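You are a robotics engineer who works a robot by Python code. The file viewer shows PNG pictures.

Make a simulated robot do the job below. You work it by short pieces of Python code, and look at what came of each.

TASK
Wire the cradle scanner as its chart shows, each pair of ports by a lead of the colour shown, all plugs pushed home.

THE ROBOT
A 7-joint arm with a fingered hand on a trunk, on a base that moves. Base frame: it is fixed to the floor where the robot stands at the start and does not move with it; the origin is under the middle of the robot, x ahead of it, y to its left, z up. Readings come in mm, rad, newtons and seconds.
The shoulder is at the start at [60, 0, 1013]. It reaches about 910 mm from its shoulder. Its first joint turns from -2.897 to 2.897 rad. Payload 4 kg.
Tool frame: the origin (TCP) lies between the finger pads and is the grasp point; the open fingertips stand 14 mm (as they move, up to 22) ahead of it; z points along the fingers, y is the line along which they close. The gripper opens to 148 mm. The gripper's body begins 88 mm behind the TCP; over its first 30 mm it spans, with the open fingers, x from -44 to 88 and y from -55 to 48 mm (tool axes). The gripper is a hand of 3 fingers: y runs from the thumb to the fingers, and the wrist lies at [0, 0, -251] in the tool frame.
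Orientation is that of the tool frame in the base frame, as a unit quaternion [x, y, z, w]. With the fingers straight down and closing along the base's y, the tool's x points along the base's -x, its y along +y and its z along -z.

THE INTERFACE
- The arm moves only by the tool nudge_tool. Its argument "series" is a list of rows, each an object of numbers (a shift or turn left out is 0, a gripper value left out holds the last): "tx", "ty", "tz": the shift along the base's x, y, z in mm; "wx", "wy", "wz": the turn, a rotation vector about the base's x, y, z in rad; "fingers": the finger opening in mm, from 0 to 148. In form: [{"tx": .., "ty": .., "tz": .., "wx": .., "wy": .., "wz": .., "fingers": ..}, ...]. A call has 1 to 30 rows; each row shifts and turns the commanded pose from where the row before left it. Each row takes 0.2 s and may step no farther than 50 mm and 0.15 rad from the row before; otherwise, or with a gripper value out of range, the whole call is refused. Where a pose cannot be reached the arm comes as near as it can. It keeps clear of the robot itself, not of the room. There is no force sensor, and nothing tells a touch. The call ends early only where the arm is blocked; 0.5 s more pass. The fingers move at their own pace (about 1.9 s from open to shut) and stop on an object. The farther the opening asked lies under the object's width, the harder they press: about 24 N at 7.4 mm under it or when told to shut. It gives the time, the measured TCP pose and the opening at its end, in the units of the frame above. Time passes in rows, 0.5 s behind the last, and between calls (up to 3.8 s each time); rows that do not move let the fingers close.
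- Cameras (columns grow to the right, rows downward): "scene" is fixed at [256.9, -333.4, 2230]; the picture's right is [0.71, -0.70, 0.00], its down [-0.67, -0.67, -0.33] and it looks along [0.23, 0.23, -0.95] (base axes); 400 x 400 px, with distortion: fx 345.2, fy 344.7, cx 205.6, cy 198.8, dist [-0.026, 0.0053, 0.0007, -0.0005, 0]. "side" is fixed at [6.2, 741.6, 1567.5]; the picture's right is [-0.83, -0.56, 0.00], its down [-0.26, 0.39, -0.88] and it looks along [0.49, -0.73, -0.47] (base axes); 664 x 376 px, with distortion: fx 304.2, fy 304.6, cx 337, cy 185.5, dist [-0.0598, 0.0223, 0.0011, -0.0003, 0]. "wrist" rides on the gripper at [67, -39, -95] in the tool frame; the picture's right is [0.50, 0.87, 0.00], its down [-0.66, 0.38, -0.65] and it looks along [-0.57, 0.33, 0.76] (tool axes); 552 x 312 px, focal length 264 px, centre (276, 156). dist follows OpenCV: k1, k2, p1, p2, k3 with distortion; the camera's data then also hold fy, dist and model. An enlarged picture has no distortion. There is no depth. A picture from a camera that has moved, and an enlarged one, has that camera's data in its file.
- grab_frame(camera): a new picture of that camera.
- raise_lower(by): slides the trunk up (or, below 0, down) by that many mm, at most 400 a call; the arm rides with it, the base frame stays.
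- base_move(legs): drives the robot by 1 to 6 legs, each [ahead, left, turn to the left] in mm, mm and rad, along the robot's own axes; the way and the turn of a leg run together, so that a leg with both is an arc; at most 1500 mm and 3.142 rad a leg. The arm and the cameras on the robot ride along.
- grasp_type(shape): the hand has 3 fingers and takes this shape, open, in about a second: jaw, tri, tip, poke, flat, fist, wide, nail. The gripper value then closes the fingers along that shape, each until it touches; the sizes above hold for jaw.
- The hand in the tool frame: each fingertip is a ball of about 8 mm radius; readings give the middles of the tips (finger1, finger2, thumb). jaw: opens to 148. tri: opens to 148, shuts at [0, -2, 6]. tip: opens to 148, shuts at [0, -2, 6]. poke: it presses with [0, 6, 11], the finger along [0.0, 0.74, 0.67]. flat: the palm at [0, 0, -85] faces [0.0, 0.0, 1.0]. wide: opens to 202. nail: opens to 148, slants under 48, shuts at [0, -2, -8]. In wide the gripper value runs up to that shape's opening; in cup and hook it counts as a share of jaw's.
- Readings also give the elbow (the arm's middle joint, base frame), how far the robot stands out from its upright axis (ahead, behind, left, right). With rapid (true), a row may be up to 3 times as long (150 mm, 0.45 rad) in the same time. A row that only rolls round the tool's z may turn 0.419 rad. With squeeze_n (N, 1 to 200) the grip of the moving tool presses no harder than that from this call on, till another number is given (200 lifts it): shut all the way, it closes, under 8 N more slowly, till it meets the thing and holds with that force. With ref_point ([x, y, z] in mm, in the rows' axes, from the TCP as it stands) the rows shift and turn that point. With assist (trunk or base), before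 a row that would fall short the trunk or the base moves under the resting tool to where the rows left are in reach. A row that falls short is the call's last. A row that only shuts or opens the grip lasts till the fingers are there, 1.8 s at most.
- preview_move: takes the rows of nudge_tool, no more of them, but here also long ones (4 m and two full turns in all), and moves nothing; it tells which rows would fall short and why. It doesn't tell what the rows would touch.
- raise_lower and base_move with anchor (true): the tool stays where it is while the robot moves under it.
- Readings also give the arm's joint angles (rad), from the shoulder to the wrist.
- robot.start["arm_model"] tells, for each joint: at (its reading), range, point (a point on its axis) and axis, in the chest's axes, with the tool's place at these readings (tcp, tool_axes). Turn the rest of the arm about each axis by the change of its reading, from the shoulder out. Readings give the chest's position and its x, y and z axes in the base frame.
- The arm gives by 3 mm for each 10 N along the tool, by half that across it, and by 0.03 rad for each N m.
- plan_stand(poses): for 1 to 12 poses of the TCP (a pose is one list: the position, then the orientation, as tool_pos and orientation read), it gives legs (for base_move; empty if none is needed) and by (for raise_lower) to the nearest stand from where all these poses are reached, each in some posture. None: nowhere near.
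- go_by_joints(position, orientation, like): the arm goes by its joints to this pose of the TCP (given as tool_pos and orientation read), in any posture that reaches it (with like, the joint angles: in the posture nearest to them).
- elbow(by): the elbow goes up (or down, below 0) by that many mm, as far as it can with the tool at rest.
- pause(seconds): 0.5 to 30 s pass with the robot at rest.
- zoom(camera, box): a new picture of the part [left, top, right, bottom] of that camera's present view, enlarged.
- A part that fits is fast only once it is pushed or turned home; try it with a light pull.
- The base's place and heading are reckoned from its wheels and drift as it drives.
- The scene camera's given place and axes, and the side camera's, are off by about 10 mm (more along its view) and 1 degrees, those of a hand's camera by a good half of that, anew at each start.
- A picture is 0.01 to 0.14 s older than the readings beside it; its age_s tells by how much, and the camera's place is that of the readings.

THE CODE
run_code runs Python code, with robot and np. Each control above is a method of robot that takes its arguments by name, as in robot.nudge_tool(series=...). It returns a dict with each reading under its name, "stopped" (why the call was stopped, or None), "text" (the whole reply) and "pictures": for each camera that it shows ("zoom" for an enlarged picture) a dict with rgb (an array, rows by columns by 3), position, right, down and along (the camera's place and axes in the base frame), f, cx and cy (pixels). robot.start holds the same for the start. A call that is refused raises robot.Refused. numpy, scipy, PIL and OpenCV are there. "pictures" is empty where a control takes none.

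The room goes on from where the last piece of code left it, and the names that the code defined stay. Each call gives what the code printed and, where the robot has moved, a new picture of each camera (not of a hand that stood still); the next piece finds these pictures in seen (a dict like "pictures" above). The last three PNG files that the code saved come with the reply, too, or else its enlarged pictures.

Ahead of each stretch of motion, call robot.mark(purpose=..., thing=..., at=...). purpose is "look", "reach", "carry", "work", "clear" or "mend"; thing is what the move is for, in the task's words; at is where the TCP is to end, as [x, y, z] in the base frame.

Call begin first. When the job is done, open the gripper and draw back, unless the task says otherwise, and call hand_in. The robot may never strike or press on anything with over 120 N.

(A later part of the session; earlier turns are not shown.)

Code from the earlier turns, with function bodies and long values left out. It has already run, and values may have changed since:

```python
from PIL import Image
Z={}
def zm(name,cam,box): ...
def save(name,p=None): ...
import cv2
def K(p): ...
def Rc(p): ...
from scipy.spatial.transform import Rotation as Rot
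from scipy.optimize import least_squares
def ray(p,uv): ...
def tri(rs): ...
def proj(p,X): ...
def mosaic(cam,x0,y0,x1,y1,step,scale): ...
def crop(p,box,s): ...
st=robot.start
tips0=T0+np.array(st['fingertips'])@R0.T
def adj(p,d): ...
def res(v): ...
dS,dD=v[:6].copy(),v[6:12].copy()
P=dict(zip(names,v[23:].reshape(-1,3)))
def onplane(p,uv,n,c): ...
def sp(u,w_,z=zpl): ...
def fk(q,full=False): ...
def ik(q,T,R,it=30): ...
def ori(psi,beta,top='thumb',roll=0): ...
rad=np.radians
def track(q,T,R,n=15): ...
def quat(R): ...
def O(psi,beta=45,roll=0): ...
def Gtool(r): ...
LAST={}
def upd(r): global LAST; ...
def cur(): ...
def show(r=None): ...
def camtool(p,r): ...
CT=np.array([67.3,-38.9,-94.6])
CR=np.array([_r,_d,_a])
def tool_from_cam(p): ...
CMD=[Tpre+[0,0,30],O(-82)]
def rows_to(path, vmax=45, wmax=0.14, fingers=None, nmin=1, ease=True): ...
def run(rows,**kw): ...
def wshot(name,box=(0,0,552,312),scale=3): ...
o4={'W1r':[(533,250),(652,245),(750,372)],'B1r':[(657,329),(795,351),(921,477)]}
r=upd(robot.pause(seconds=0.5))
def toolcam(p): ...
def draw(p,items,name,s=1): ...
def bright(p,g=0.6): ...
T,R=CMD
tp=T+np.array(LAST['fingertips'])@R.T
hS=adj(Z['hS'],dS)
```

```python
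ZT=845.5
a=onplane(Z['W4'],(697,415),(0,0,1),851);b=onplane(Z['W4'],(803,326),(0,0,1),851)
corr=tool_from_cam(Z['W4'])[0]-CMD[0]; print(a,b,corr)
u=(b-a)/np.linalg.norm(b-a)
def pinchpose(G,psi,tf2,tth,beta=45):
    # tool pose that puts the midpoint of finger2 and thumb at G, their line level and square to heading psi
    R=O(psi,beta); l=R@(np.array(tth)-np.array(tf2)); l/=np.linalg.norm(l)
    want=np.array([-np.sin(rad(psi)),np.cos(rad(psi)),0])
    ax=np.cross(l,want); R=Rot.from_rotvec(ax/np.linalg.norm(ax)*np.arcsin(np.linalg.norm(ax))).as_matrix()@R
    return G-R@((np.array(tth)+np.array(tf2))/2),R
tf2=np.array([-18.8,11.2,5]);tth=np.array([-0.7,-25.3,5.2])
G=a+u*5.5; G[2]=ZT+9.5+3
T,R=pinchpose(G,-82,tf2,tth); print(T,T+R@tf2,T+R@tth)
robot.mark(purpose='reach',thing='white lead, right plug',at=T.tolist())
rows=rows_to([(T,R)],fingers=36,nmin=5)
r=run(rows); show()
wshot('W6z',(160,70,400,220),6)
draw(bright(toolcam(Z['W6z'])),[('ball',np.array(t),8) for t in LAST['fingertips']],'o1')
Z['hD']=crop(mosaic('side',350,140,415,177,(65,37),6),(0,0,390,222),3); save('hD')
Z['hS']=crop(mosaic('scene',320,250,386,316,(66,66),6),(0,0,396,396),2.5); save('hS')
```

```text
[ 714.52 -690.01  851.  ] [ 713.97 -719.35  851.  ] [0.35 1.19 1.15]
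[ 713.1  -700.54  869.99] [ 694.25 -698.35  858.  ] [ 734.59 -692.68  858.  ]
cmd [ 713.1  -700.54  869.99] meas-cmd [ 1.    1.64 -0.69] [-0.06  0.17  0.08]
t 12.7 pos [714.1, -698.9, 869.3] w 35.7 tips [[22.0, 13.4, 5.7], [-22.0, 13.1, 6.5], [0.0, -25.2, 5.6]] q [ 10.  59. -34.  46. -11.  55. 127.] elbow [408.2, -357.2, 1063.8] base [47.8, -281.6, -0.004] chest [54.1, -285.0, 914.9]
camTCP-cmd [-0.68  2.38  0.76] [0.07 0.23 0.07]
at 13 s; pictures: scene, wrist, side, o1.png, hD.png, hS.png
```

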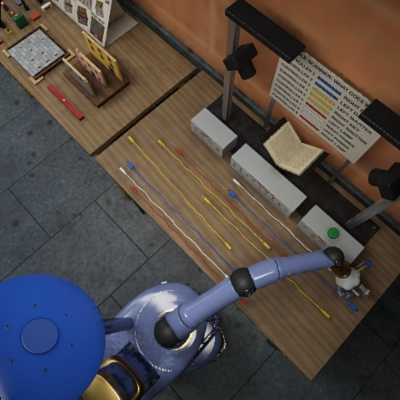

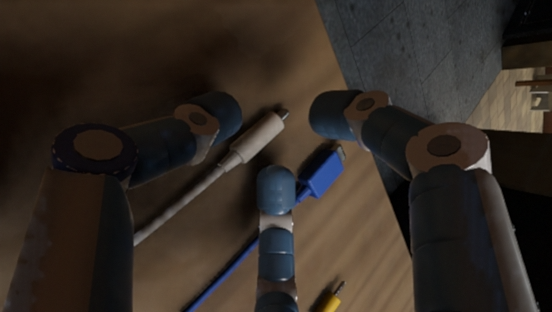

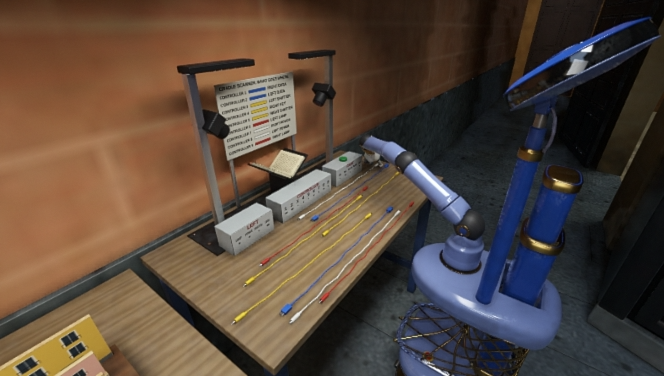

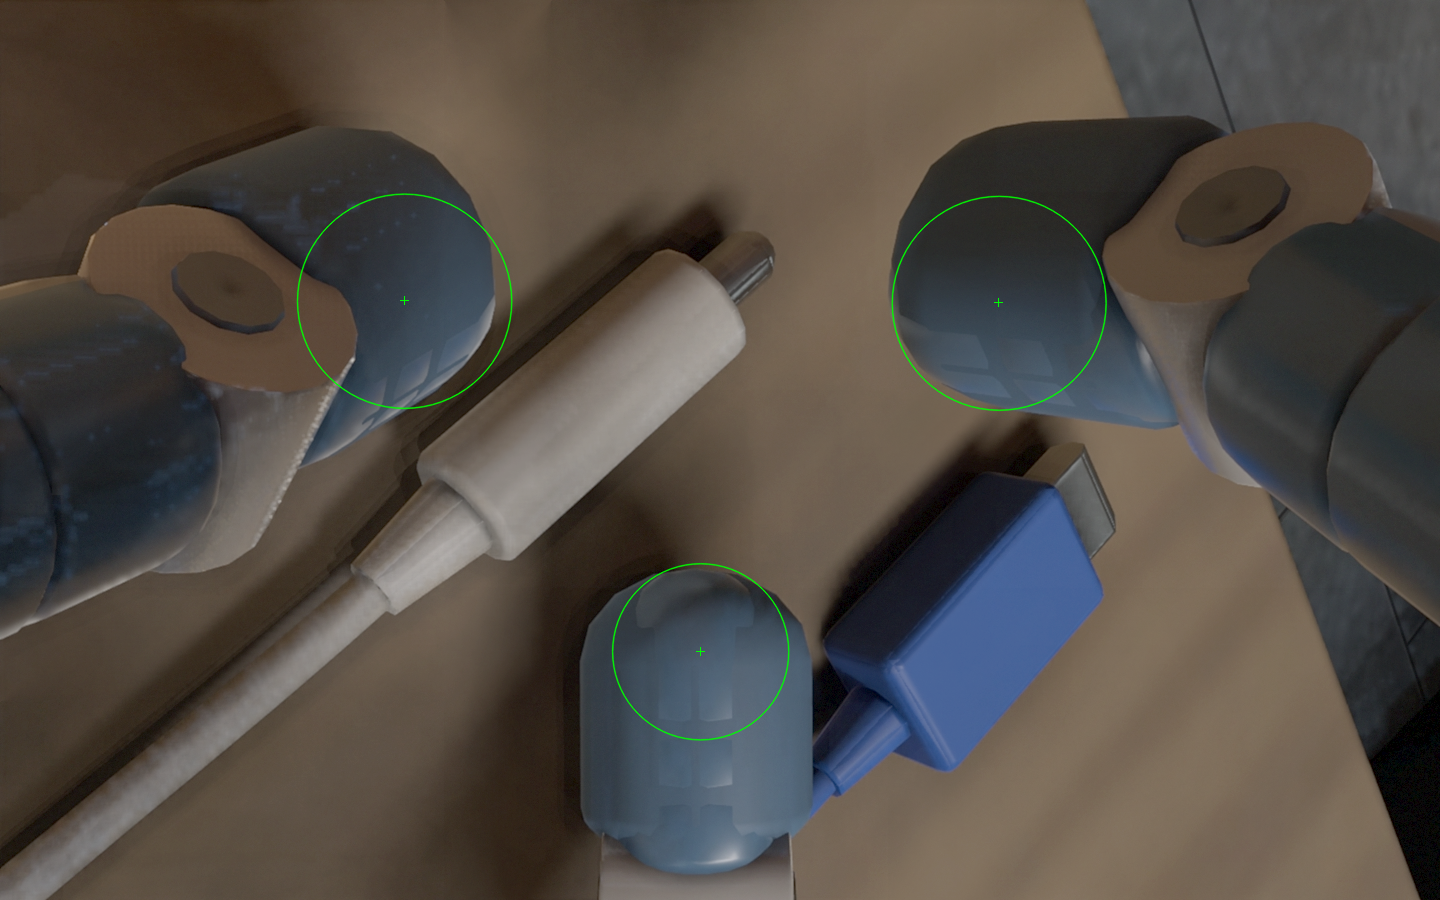

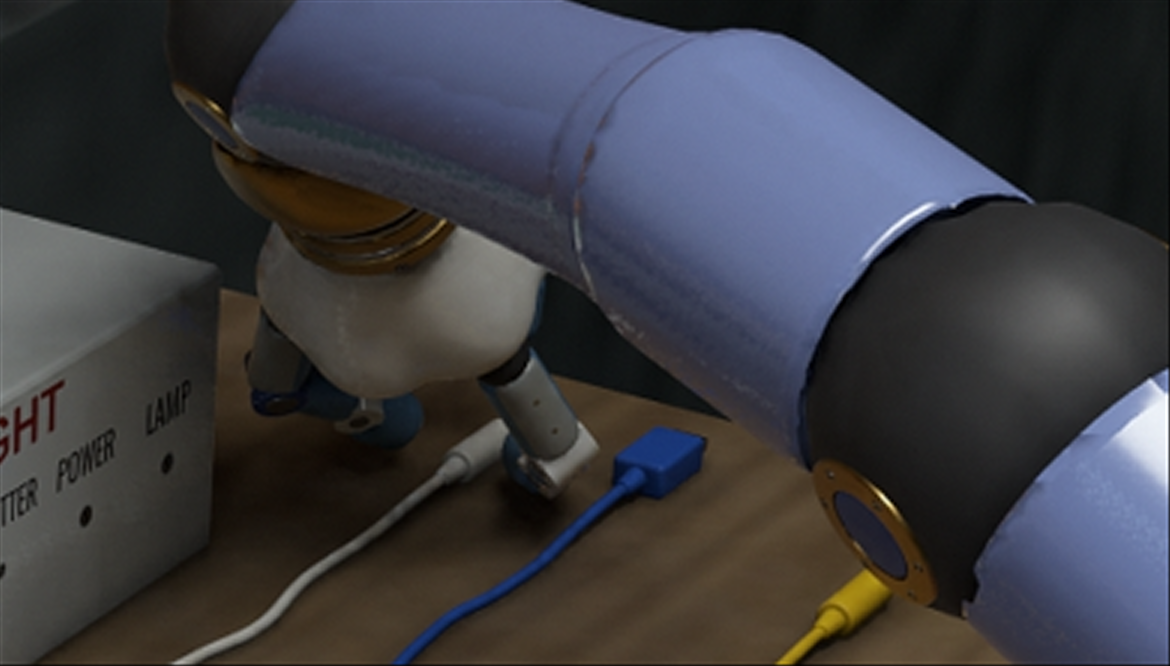

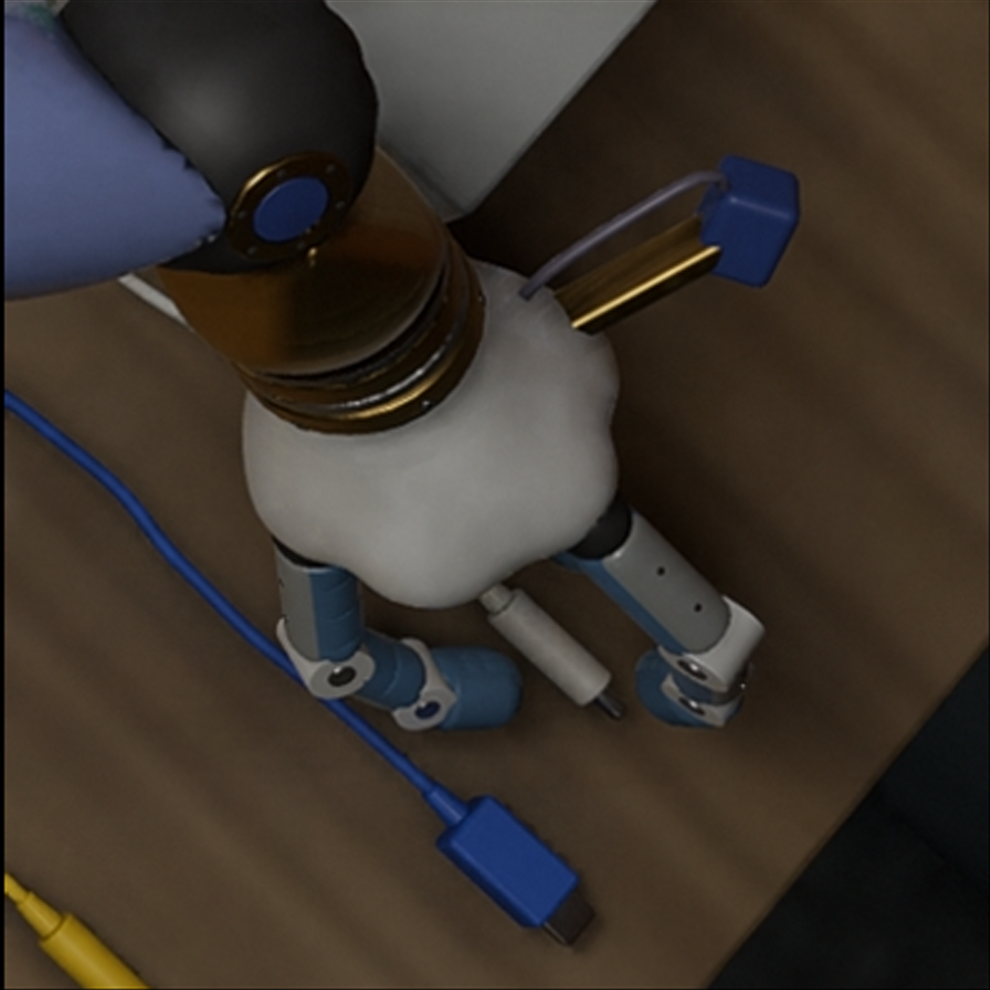

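```python
from scipy.spatial import ConvexHull
from scipy.ndimage import map_coordinates, gaussian_filter
def revolve(prof,n=48):
    t=np.linspace(0,2*np.pi,n,endpoint=False)
    return np.vstack([np.c_[np.full(n,s_),r_*np.cos(t),r_*np.sin(t)] for s_,r_ in prof])
def rbox(x0,x1,hy,hz,r):
    d=np.array([[np.cos(a)*np.cos(b),np.sin(a)*np.cos(b),np.sin(b)] for a in np.linspace(0,2*np.pi,16,endpoint=False) for b in np.linspace(-np.pi/2,np.pi/2,9)])
    return np.vstack([np.array([x,y,z])+r*d for x in (x0+r,x1-r) for y in (-hy+r,hy-r) for z in (-hz+r,hz-r)])
DIM=dict(rb=5.5,L=30,rp=2.75,lp=9.5,rj=1.75,lj=14,uw=9,uh=5.5,uL=30,sw=6,sh=2.25,ls=9,r1=3.7,r2=2.6)
def model(kind,d=None):
    d=d or DIM
    if kind=='usb':
        L=d['uL']
        return [rbox(-L,0,d['uw'],d['uh'],1.3),np.vstack([np.array([[x,y*(d['sw']-k),z*(d['sh']-k)] for y in(-1,1) for z in(-1,1)]) for x,k in ((0,0),(d['ls']-1.5,0),(d['ls'],0.7))]),revolve([(-L,d['r1']),(-L-10,d['r2'])])]
    rb,L=d['rb'],d['L']
    body=revolve([(-L,rb-0.9),(-L+0.27,rb-0.27),(-L+0.9,rb),(-0.9,rb),(-0.27,rb-0.27),(0,rb-0.9)])
    rp,lp=(d['rp'],d['lp']) if kind=='barrel' else (d['rj'],d['lj'])
    pin=revolve([(0,rp),(lp-2.2,rp),(lp-0.8,rp-0.55),(lp,rp-1.2)])
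    return [body,pin,revolve([(-L,d['r1']),(-L-10,d['r2'])])]
def pinlen(kind): return {'barrel':DIM['lp'],'jack':DIM['lj'],'usb':DIM['ls']}[kind]
def frame(u,up=(0,0,1)):
    u=np.array(u,float)/np.linalg.norm(u); y=np.cross(up,u); y/=np.linalg.norm(y); return np.c_[u,y,np.cross(u,y)]
def sil(p,parts,F,Rm,step,mask=None,use=(0,1,2)):
    polys=[];info=[]
    for Pm in parts:
        uv=proj(p,F+Pm@Rm.T); h=ConvexHull(uv).vertices; polys.append(uv[h]); info.append(h)
    out=[]
    for i in use:
        pl,h=polys[i],info[i]; seg=np.roll(pl,-1,0)-pl; ln=np.linalg.norm(seg,axis=1); cum=np.r_[0,np.cumsum(ln)]
        for s_ in np.arange(step/2,cum[-1],step):
            k=np.searchsorted(cum,s_)-1; f=(s_-cum[k])/ln[k]; pt=pl[k]+f*seg[k]; n=np.array([seg[k][1],-seg[k][0]])/ln[k]
            if any(j!=i and cv2.pointPolygonTest(polys[j].astype(np.float32),(float(pt[0]),float(pt[1])),True)>-step*0.5 for j in range(len(parts))): continue
            H,W=p['rgb'].shape[:2]
            if not(3<pt[0]<W-3 and 3<pt[1]<H-3): continue
            if mask is not None and mask[int(pt[1]),int(pt[0])]: continue
            out.append((i,h[k],h[(k+1)%len(h)],f,pt,n))
    return out,polys
def edges(p,smp,w,sig):
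    if '_g' not in p:
        g=(p['rgb']/255.)**0.6; p['_g']=gaussian_filter(g,(sig,sig,0))
    g=p['_g']; t=np.arange(-w,w+.01,0.5); res_=[]
    pts=np.array([s_[4] for s_ in smp]);ns=np.array([s_[5] for s_ in smp]);ts=np.c_[-ns[:,1],ns[:,0]]
    val=0
    for o in(-2,0,2):
        xy=pts[:,None,:]+t[None,:,None]*ns[:,None,:]+o*ts[:,None,:]
        val=val+np.stack([map_coordinates(g[...,c],[xy[...,1]-PIX,xy[...,0]-PIX],order=1,mode='nearest') for c in range(3)],-1)/3
    d=np.gradient(val,axis=1); m=d.mean(-1,keepdims=True)
    gr=np.sqrt((m[...,0]**2)*3+4*((d-m)**2).sum(-1))
    sc=gr*np.exp(-0.5*(t/(w*0.9))**2); k=sc.argmax(1)
    return pts+t[k][:,None]*ns,gr[np.arange(len(k)),k],(k>0)&(k<len(t)-1)
PIX=0.0
def fitplug(views,kind,F,Rm,prior=None,free=(),ws=(24,14,8,5,4),use=(0,1,2),verbose=True):
    # views: list of (picture,mask,search scale); F = centre of the body's front face, Rm[:,0] = axis
    d=dict(DIM);F=np.array(F,float)
    for w in ws:
        data=[]
        for p,mask,ks in views:
            smp,_=sil(p,model(kind,d),F,Rm,max(2.5,7*ks),mask,use)
            if not smp: continue
            e,g,ok=edges(p,smp,max(2,w*ks),1.2)
            wt=np.clip(g/np.percentile(g,60),0,1)*ok
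            data.append((p,smp,e,wt))
        def un(x):
            dd=dict(d); dd.update({k:d[k]+x[6+i] for i,k in enumerate(free)})
            return F+x[:3],Rm@Rot.from_rotvec(x[3:6]/20).as_matrix(),dd
        def rs(x):
            F_,R_,dd=un(x); pa=model(kind,dd); r=[]
            for p,smp,e,wt in data:
                uv=[proj(p,F_+q_@R_.T) for q_ in pa]
                pt=np.array([uv[i][a]*(1-f)+uv[i][b]*f for i,a,b,f,_,_ in smp]); ns=np.array([s_[5] for s_ in smp])
                r.append(((pt-e)*ns).sum(1)*wt)
            r.append(x*0.05)
            if kind!='usb': r.append([x[3]*10])
            if prior: r.append(prior(F_,R_))
            return np.concatenate(r)
        so=least_squares(rs,np.zeros(6+len(free)),loss='soft_l1' if w>8 else 'cauchy',f_scale=max(0.8,w/8),max_nfev=25)
        F,Rm,d=un(so.x)
    n=sum(len(x[1]) for x in data)
    if verbose: print('fit n',n,'med',np.median(np.abs(so.fun[:n])).round(2),{k:round(d[k],2) for k in free})
    fitplug.data=data; fitplug.d=d
    return F,Rm
def overlay(p,kind,F,Rm,extra=(),s=1,box=None,d=None):
    q=bright(p); q.pop('_g',None)
    if box is None and s!=1: box=(0,0,p['rgb'].shape[1],p['rgb'].shape[0])
    if box is not None: q=crop(q,box,s)
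    im=np.ascontiguousarray(q['rgb'].copy())
    if kind:
        for Pm in model(kind,d):
            uv=proj(q,F+Pm@Rm.T); pl=uv[ConvexHull(uv).vertices]
            cv2.polylines(im,[(pl*16).astype(np.int32)],True,(0,255,0),1,cv2.LINE_AA,4)
    for e in extra:
        c=np.atleast_2d(proj(q,np.array(e)))
        if len(c)==1: cv2.drawMarker(im,(int(round(c[0,0])),int(round(c[0,1]))),(255,0,255),cv2.MARKER_CROSS,9)
        else: cv2.polylines(im,[(c*16).astype(np.int32)],False,(0,255,255),1,cv2.LINE_AA,4)
    return im
def init2(p,rear,front,z):
    a=onplane(p,rear,(0,0,1),z);b=onplane(p,front,(0,0,1),z); return b,frame(b-a)
p=Z['W6z']
F,Rm=init2(p,(465,512),(708,292),851)
F,Rm=fitplug([(p,None,1)],'barrel',F,Rm,prior=lambda F,R:[R[2,0]*300],free=('rb','lp','rp','r1','r2'))
print(F,Rm[:,0]); Image.fromarray(overlay(p,'barrel',F,Rm,d=fitplug.d)).save('o1.png')
T,R=tool_from_cam(p); print('tips',T+np.array(LAST['fingertips'])@R.T)
for nm in ('W2','W3','W4z'):
    F2,R2=fitplug([(Z[nm],None,0.4 if nm!='W4z' else 1)],'barrel',F,Rm,prior=lambda F,R:[R[2,0]*300],free=('rb',)); print(nm,F2,R2[:,0])
```

```text
fit n 170 med 0.04 {'rb': np.float64(5.94), 'lp': np.float64(9.07), 'rp': np.float64(1.95), 'r1': np.float64(3.96), 'r2': np.float64(2.75)}
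[ 713.53 -717.37  850.53] [-0.02 -1.    0.  ]
tips [[ 713.4  -720.44  884.83]
 [ 690.37 -696.05  856.35]
 [ 734.18 -690.98  858.88]]
fit n 108 med 0.04 {'rb': np.float64(5.88)}
W2 [ 714.1  -717.73  851.28] [-0.02 -1.   -0.  ]
fit n 143 med 0.04 {'rb': np.float64(5.83)}
W3 [ 713.74 -716.84  853.13] [-0.02 -1.   -0.  ]
fit n 152 med 0.35 {'rb': np.float64(5.67)}
W4z [ 716.39 -715.97  855.6 ] [-0.08 -0.99 -0.14]
at 13 s; pictures: o1.png
```

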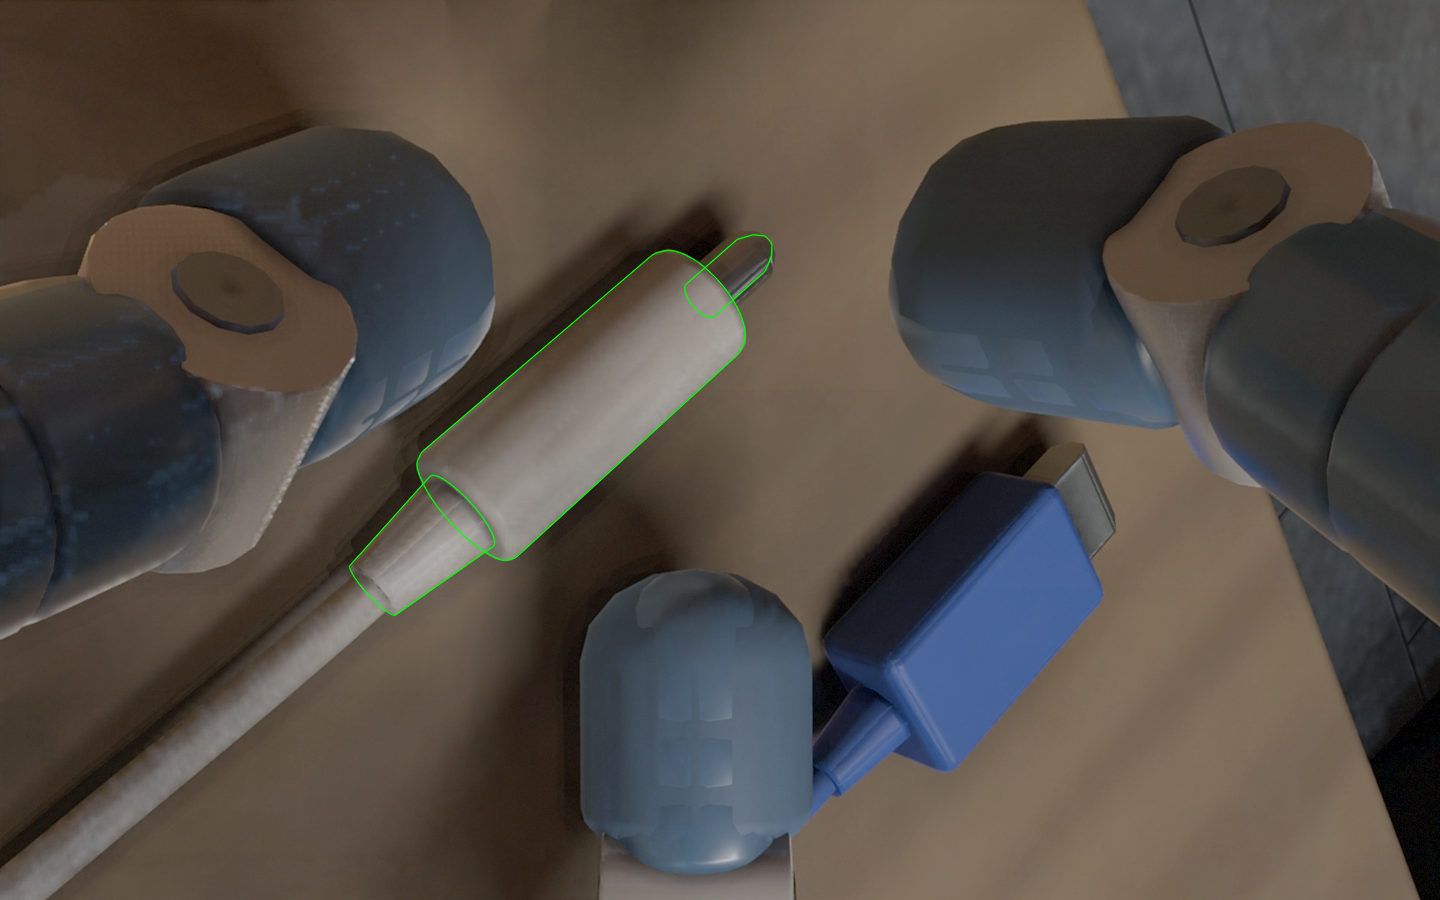

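```python
DIM.update(rb=5.95,lp=9.3,r1=3.96,r2=2.75)
def tipsat(w):
    r_=(w+16)/2-0.3
    return np.array([[.866*r_,.5*r_,6],[-.866*r_,.5*r_,6],[0,-r_,6]])
def Gt(w): return tipsat(w)[1:].mean(0)
def rows_seq(seq):
    # seq: list of (T,R,fingers or None), one row each
    rows=[];T,R=CMD
    for Tn,Rn,fg in seq:
        d=Tn-T; wv=Rot.from_matrix(Rn@R.T).as_rotvec()
        row=dict(tx=float(d[0]),ty=float(d[1]),tz=float(d[2]),wx=float(wv[0]),wy=float(wv[1]),wz=float(wv[2]))
        if fg is not None: row['fingers']=float(fg)
        rows.append(row);T,R=Tn,Rn
    return rows
u=Rm[:,0]; G=F-u*21.5; G[2]=ZT-0.5+9
off=np.array([0.1,1.5,0.3])   # measured minus commanded
R=O(-84)
Tw=lambda w: G-R@Gt(w)-off
seq=[((CMD[0]+Tw(36))/2+[0,0,0.8],Rot.from_rotvec(Rot.from_matrix(R@CMD[1].T).as_rotvec()/2).as_matrix()@CMD[1],None),(Tw(36),R,None),(Tw(30),R,30),(Tw(24),R,24),(Tw(18),R,18),(Tw(17),R,10),(Tw(17),R,0),(Tw(17),R,None),(Tw(17),R,None)]
robot.mark(purpose='reach',thing='white lead, right plug',at=Tw(17).tolist())
r=run(rows_seq(seq)); show()
wshot('W7z',(160,70,400,220),6)
draw(bright(toolcam(Z['W7z'])),[('ball',np.array(t),8) for t in LAST['fingertips']],'o1')
Z['hD']=crop(mosaic('side',350,140,415,177,(65,37),6),(0,0,390,222),3); save('hD')
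Z['hS']=crop(mosaic('scene',320,250,386,316,(66,66),6),(0,0,396,396),2.5); save('hS')
```

```text
cmd [ 714.03 -698.86  863.67] meas-cmd [-0.63 -0.34 -0.57] [-0.22 -0.21 -0.22]
t 15.5 pos [713.4, -699.2, 863.1] w 4.7 tips [[5.9, 2.5, 5.0], [-7.2, 3.9, 5.8], [0.3, -12.8, 5.2]] q [ 10.  61. -34.  44. -12.  57. 127.] elbow [413.1, -360.5, 1051.0] base [47.8, -281.6, -0.004] chest [54.0, -284.9, 914.8]
camTCP-cmd [-0.65  0.61 -0.23] [-0.14 -0.02 -0.12]
at 16 s; pictures: scene, wrist, side, o1.png, hD.png, hS.png
```

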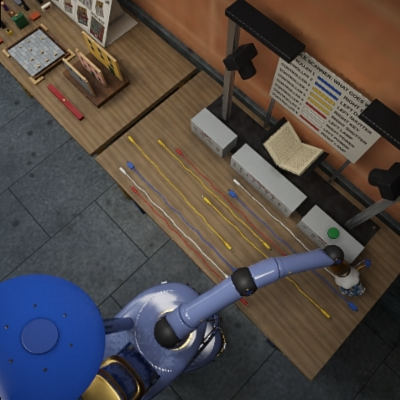

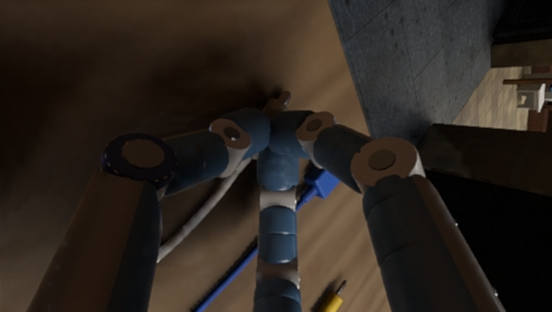

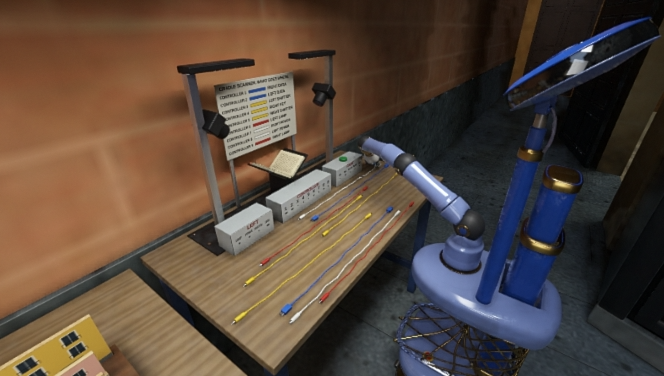

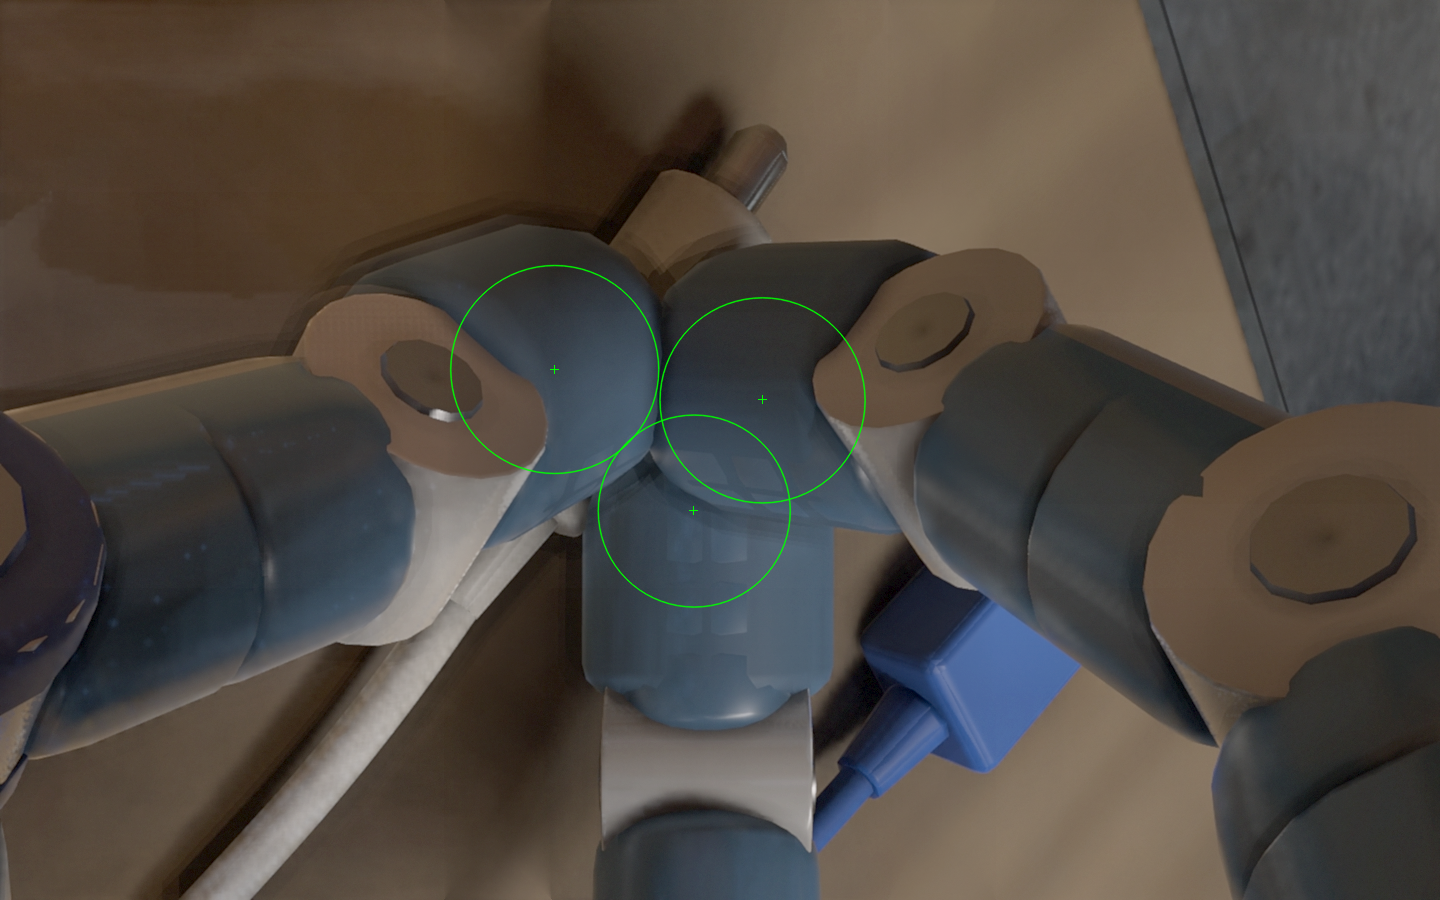

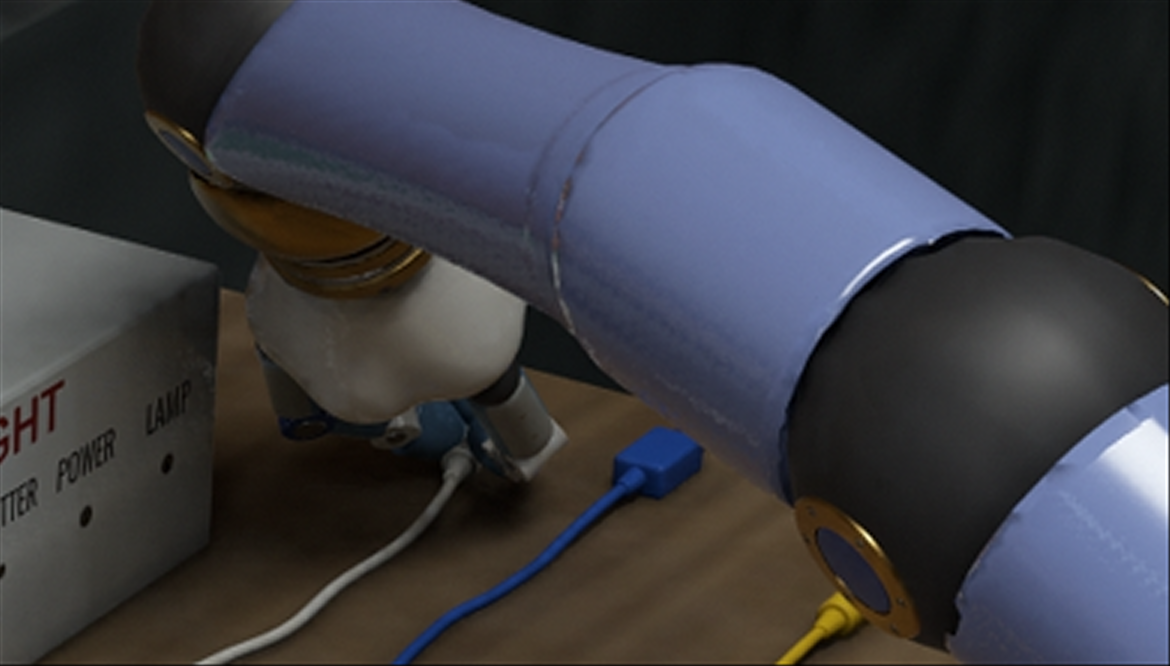

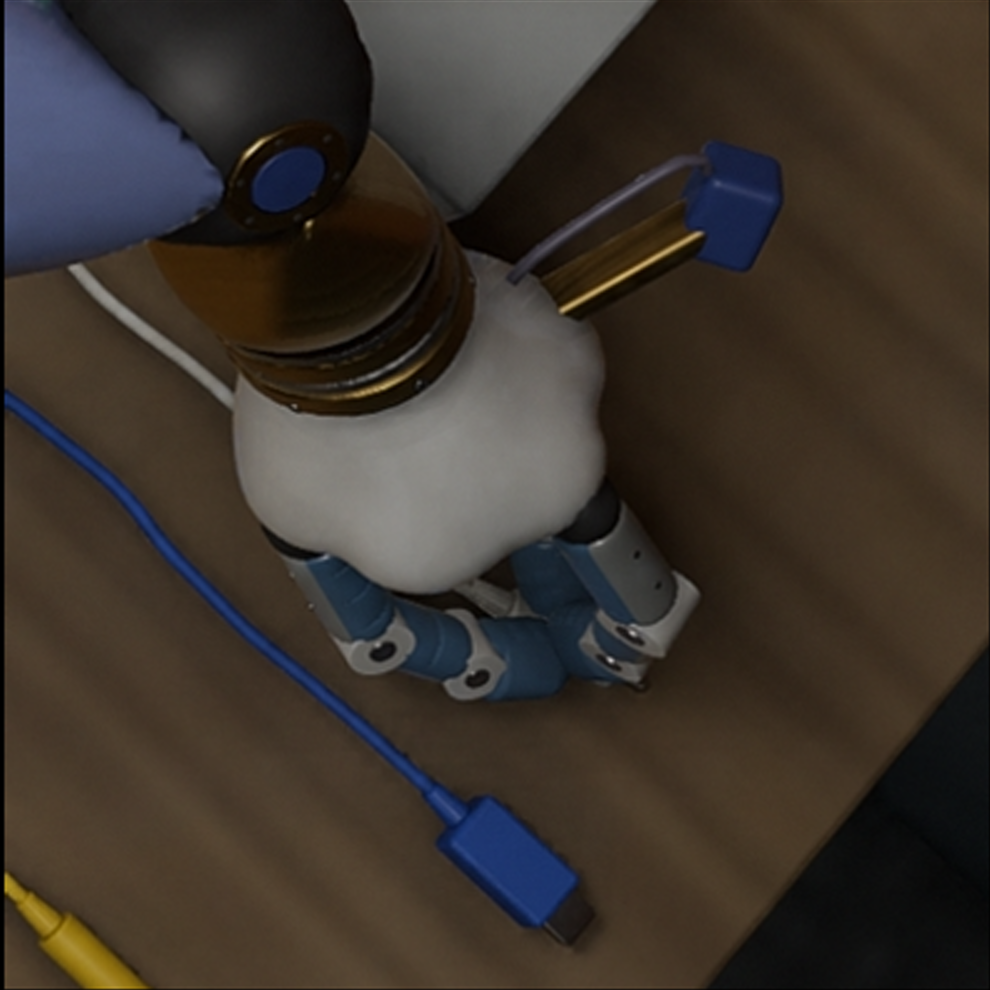

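```python
p=Z['W7z']
def fmask(p,tips,which=(0,2),rad_=11.5):
    q=toolcam(p); m=np.zeros(p['rgb'].shape[:2],np.uint8)
    sph=rbox(-1,1,1,1,1)[:144]
    for i in which:
        t=np.array(tips[i]); er=np.array([[.866,.5,0],[-.866,.5,0],[0,-1,0]][i]); ez=np.array([0,0,1.])
        et=np.cross(ez,er)
        j3=t+er*13-ez*14; j2=er*(30+0.62*(t@er))-ez*34
        for A,B,ra in ((t,j3,8.8),(j3,j2,9.5)):
            pts=np.vstack([c+et*s_+sph*ra for c in (A,B) for s_ in(-2.6,2.6)])
            uv=proj(q,pts); cv2.fillConvexPoly(m,uv[ConvexHull(uv).vertices].astype(np.int32),1)
    return m
m=fmask(p,LAST['fingertips'])
F,Rm=init2(p,(545,490),(718,205),851); print(F,Rm[:,0])
DIM['rp']=2.75
F,Rm=fitplug([(p,m,1)],'barrel',F,Rm)
print(F,Rm[:,0]); im=overlay(p,'barrel',F,Rm); im[m>0]//=2; Image.fromarray(im).save('o1.png')
T,R=tool_from_cam(p); tp=T+np.array(LAST['fingertips'])@R.T; print('tips',tp); print((tp-F)@frame(Rm[:,0]))
```

```text
[ 723.37 -719.19  851.  ] [ 0.3  -0.95  0.  ]
fit n 90 med 0.21 {}
[ 718.46 -725.01  840.8 ] [ 0.27 -0.96 -0.01]
tips [[ 714.98 -706.15  864.42]
 [ 706.55 -700.04  856.31]
 [ 724.49 -696.45  855.42]]
[[-19.41   1.66  23.37]
 [-27.44  -4.84  15.15]
 [-26.12  13.4   14.28]]
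at 16 s; pictures: o1.png
```

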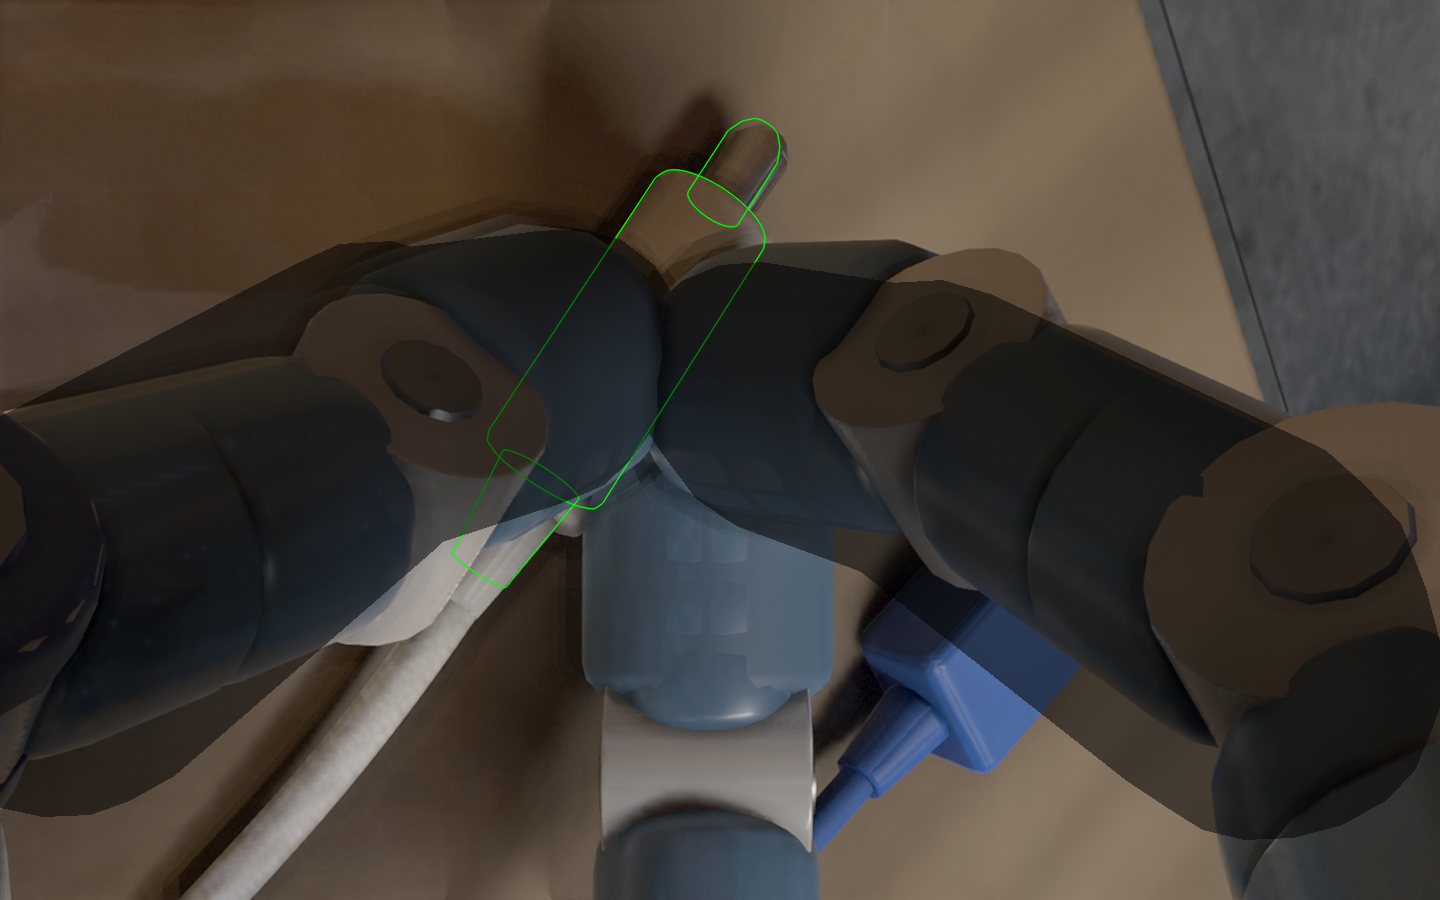

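```python
p=Z['W7z']
a=onplane(p,(445,592),(0,0,1),851); b=onplane(p,(768,143),(0,0,1),851); print(a,b,np.linalg.norm(a-b))
Rm=frame(b-a); F=b-Rm[:,0]*9.3
F,Rm=fitplug([(p,m,1)],'barrel',F,Rm,ws=(10,6,4)); print(F,Rm[:,0]); print((tp-F)@frame(Rm[:,0]))
im1=overlay(p,'barrel',F,Rm,box=(300,50,1000,700))
hD=adj(Z['hD'],dD);hS=adj(Z['hS'],dS)
offw=np.array([714.15,-702.4,851.3])-P['W1r']; print(offw)
def shifted(p,o):
    q=dict(p); q['position']=p['position']+o; return q
hD=shifted(hD,offw);hS=shifted(hS,offw)
Image.fromarray(im1).save('o1.png')
def ov2(p,box,s):
    q=crop(p,box,s); im=overlay(q,'barrel',F,Rm)
    for t in tp:
        c=proj(q,t); d=(t-q['position'])@q['along']; cv2.circle(im,(int(c[0]),int(c[1])),int(8*q['f']/d),(255,0,255),1,cv2.LINE_AA)
    return np.hstack([bright(q)['rgb'],im])
Image.fromarray(ov2(hD,(330,340,580,560),3)).save('o2.png');Image.fromarray(ov2(hS,(440,520,690,740),3)).save('o3.png')
```

```text
[ 714.19 -680.29  851.  ] [ 724.58 -726.55  851.  ] 47.40342557073444
fit n 107 med 0.39 {}
[ 723.03 -717.36  851.68] [ 0.26 -0.96  0.05]
[[-12.28  -4.86  13.36]
 [-20.76 -11.41   5.65]
 [-19.61   6.84   4.7 ]]
[  7.3  -10.27   5.47]
at 16 s; pictures: o1.png, o2.png, o3.png
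```

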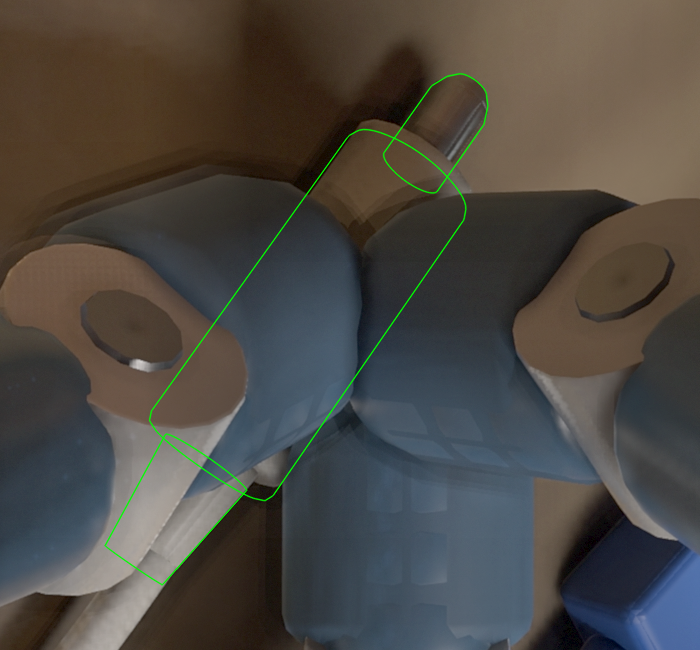

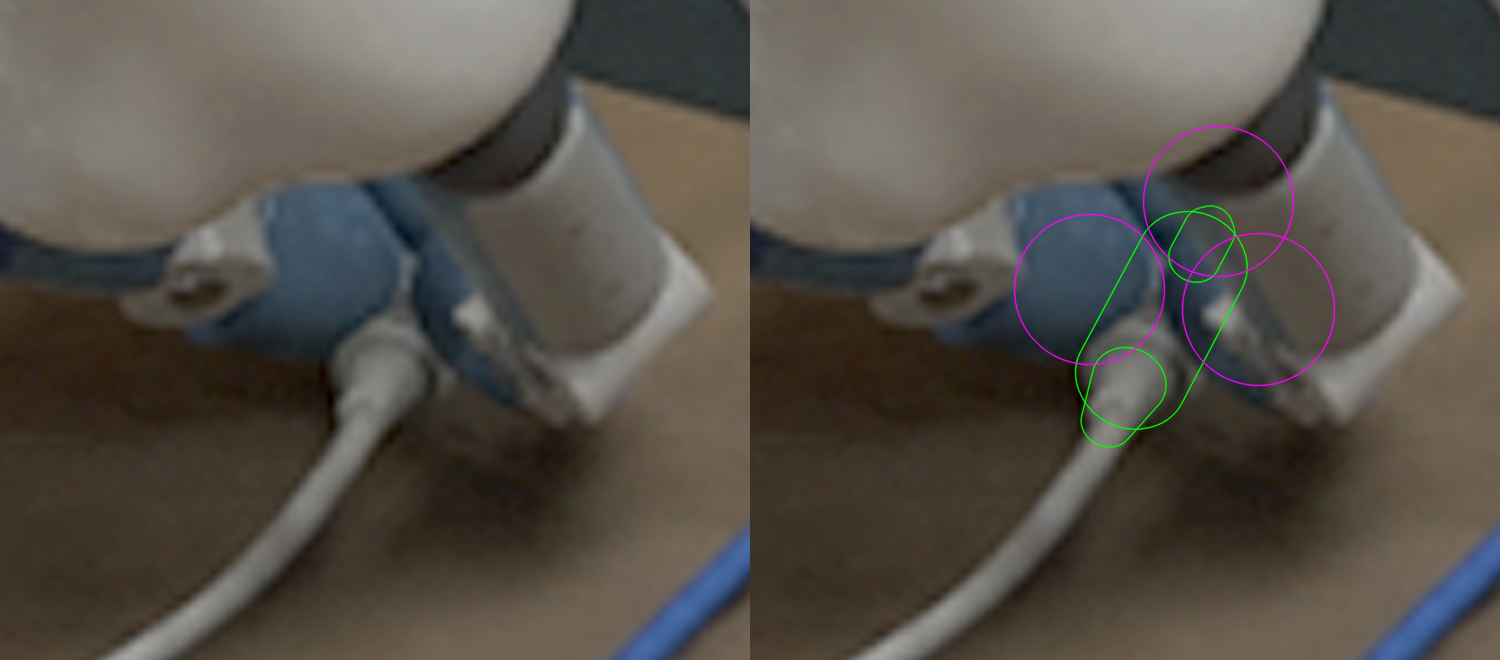

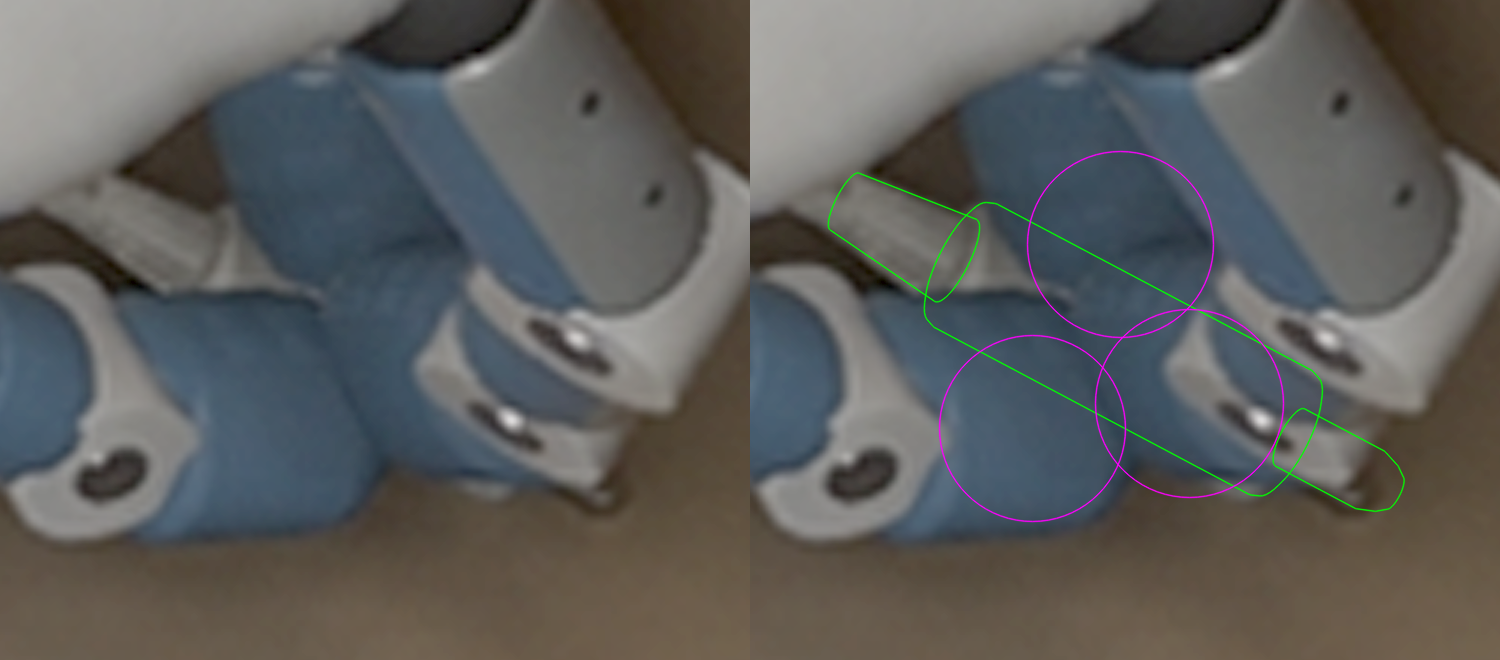

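```python
def views(tag=''):
    wshot('Wz',(160,70,400,220),6); Image.fromarray(bright(Z['Wz'])['rgb']).save('o1.png')
    T,R=cur(); X=T-offw
    c=proj(adj(robot.start['pictures']['side'],dD),X); c=np.round(c).astype(int)
    Z['hD']=mosaic('side',c[0]-32,c[1]-18,c[0]+33,c[1]+19,(65,37),10)
    c=proj(adj(robot.start['pictures']['scene'],dS),X); c=np.round(c).astype(int)
    c=np.clip(c,33,367)
    Z['hS']=mosaic('scene',c[0]-20,c[1]-20,c[0]+20,c[1]+20,(40,40),10)
    a=crop(bright(Z['hD']),(125,0,525,370),2)['rgb'];b=crop(bright(Z['hS']),(15,15,385,385),2)['rgb']
    Image.fromarray(np.hstack([a,b])).save('o2.png')
T=CMD[0]+[0,0,20]
robot.mark(purpose='carry',thing='white lead, right plug',at=T.tolist())
r=run(rows_to([(T,CMD[1])],nmin=3)); show(); views()
```

```text
cmd [ 714.03 -698.86  883.67] meas-cmd [-0.43  0.66  0.33] [-0.22 -0.21 -0.22]
t 16.8 pos [713.6, -698.2, 884.0] w 4.4 tips [[5.0, 1.1, 4.5], [-4.9, 2.6, 5.3], [0.0, -7.6, 3.6]] q [ 11.  60. -34.  40. -11.  61. 125.] elbow [409.9, -366.3, 1055.9] base [47.8, -281.6, -0.004] chest [54.1, -285.0, 914.8]
camTCP-cmd [ 0.42  0.33 -0.07] [-0.15 -0.07 -0.25]
at 17 s; pictures: scene, wrist, side, o1.png, o2.png
```

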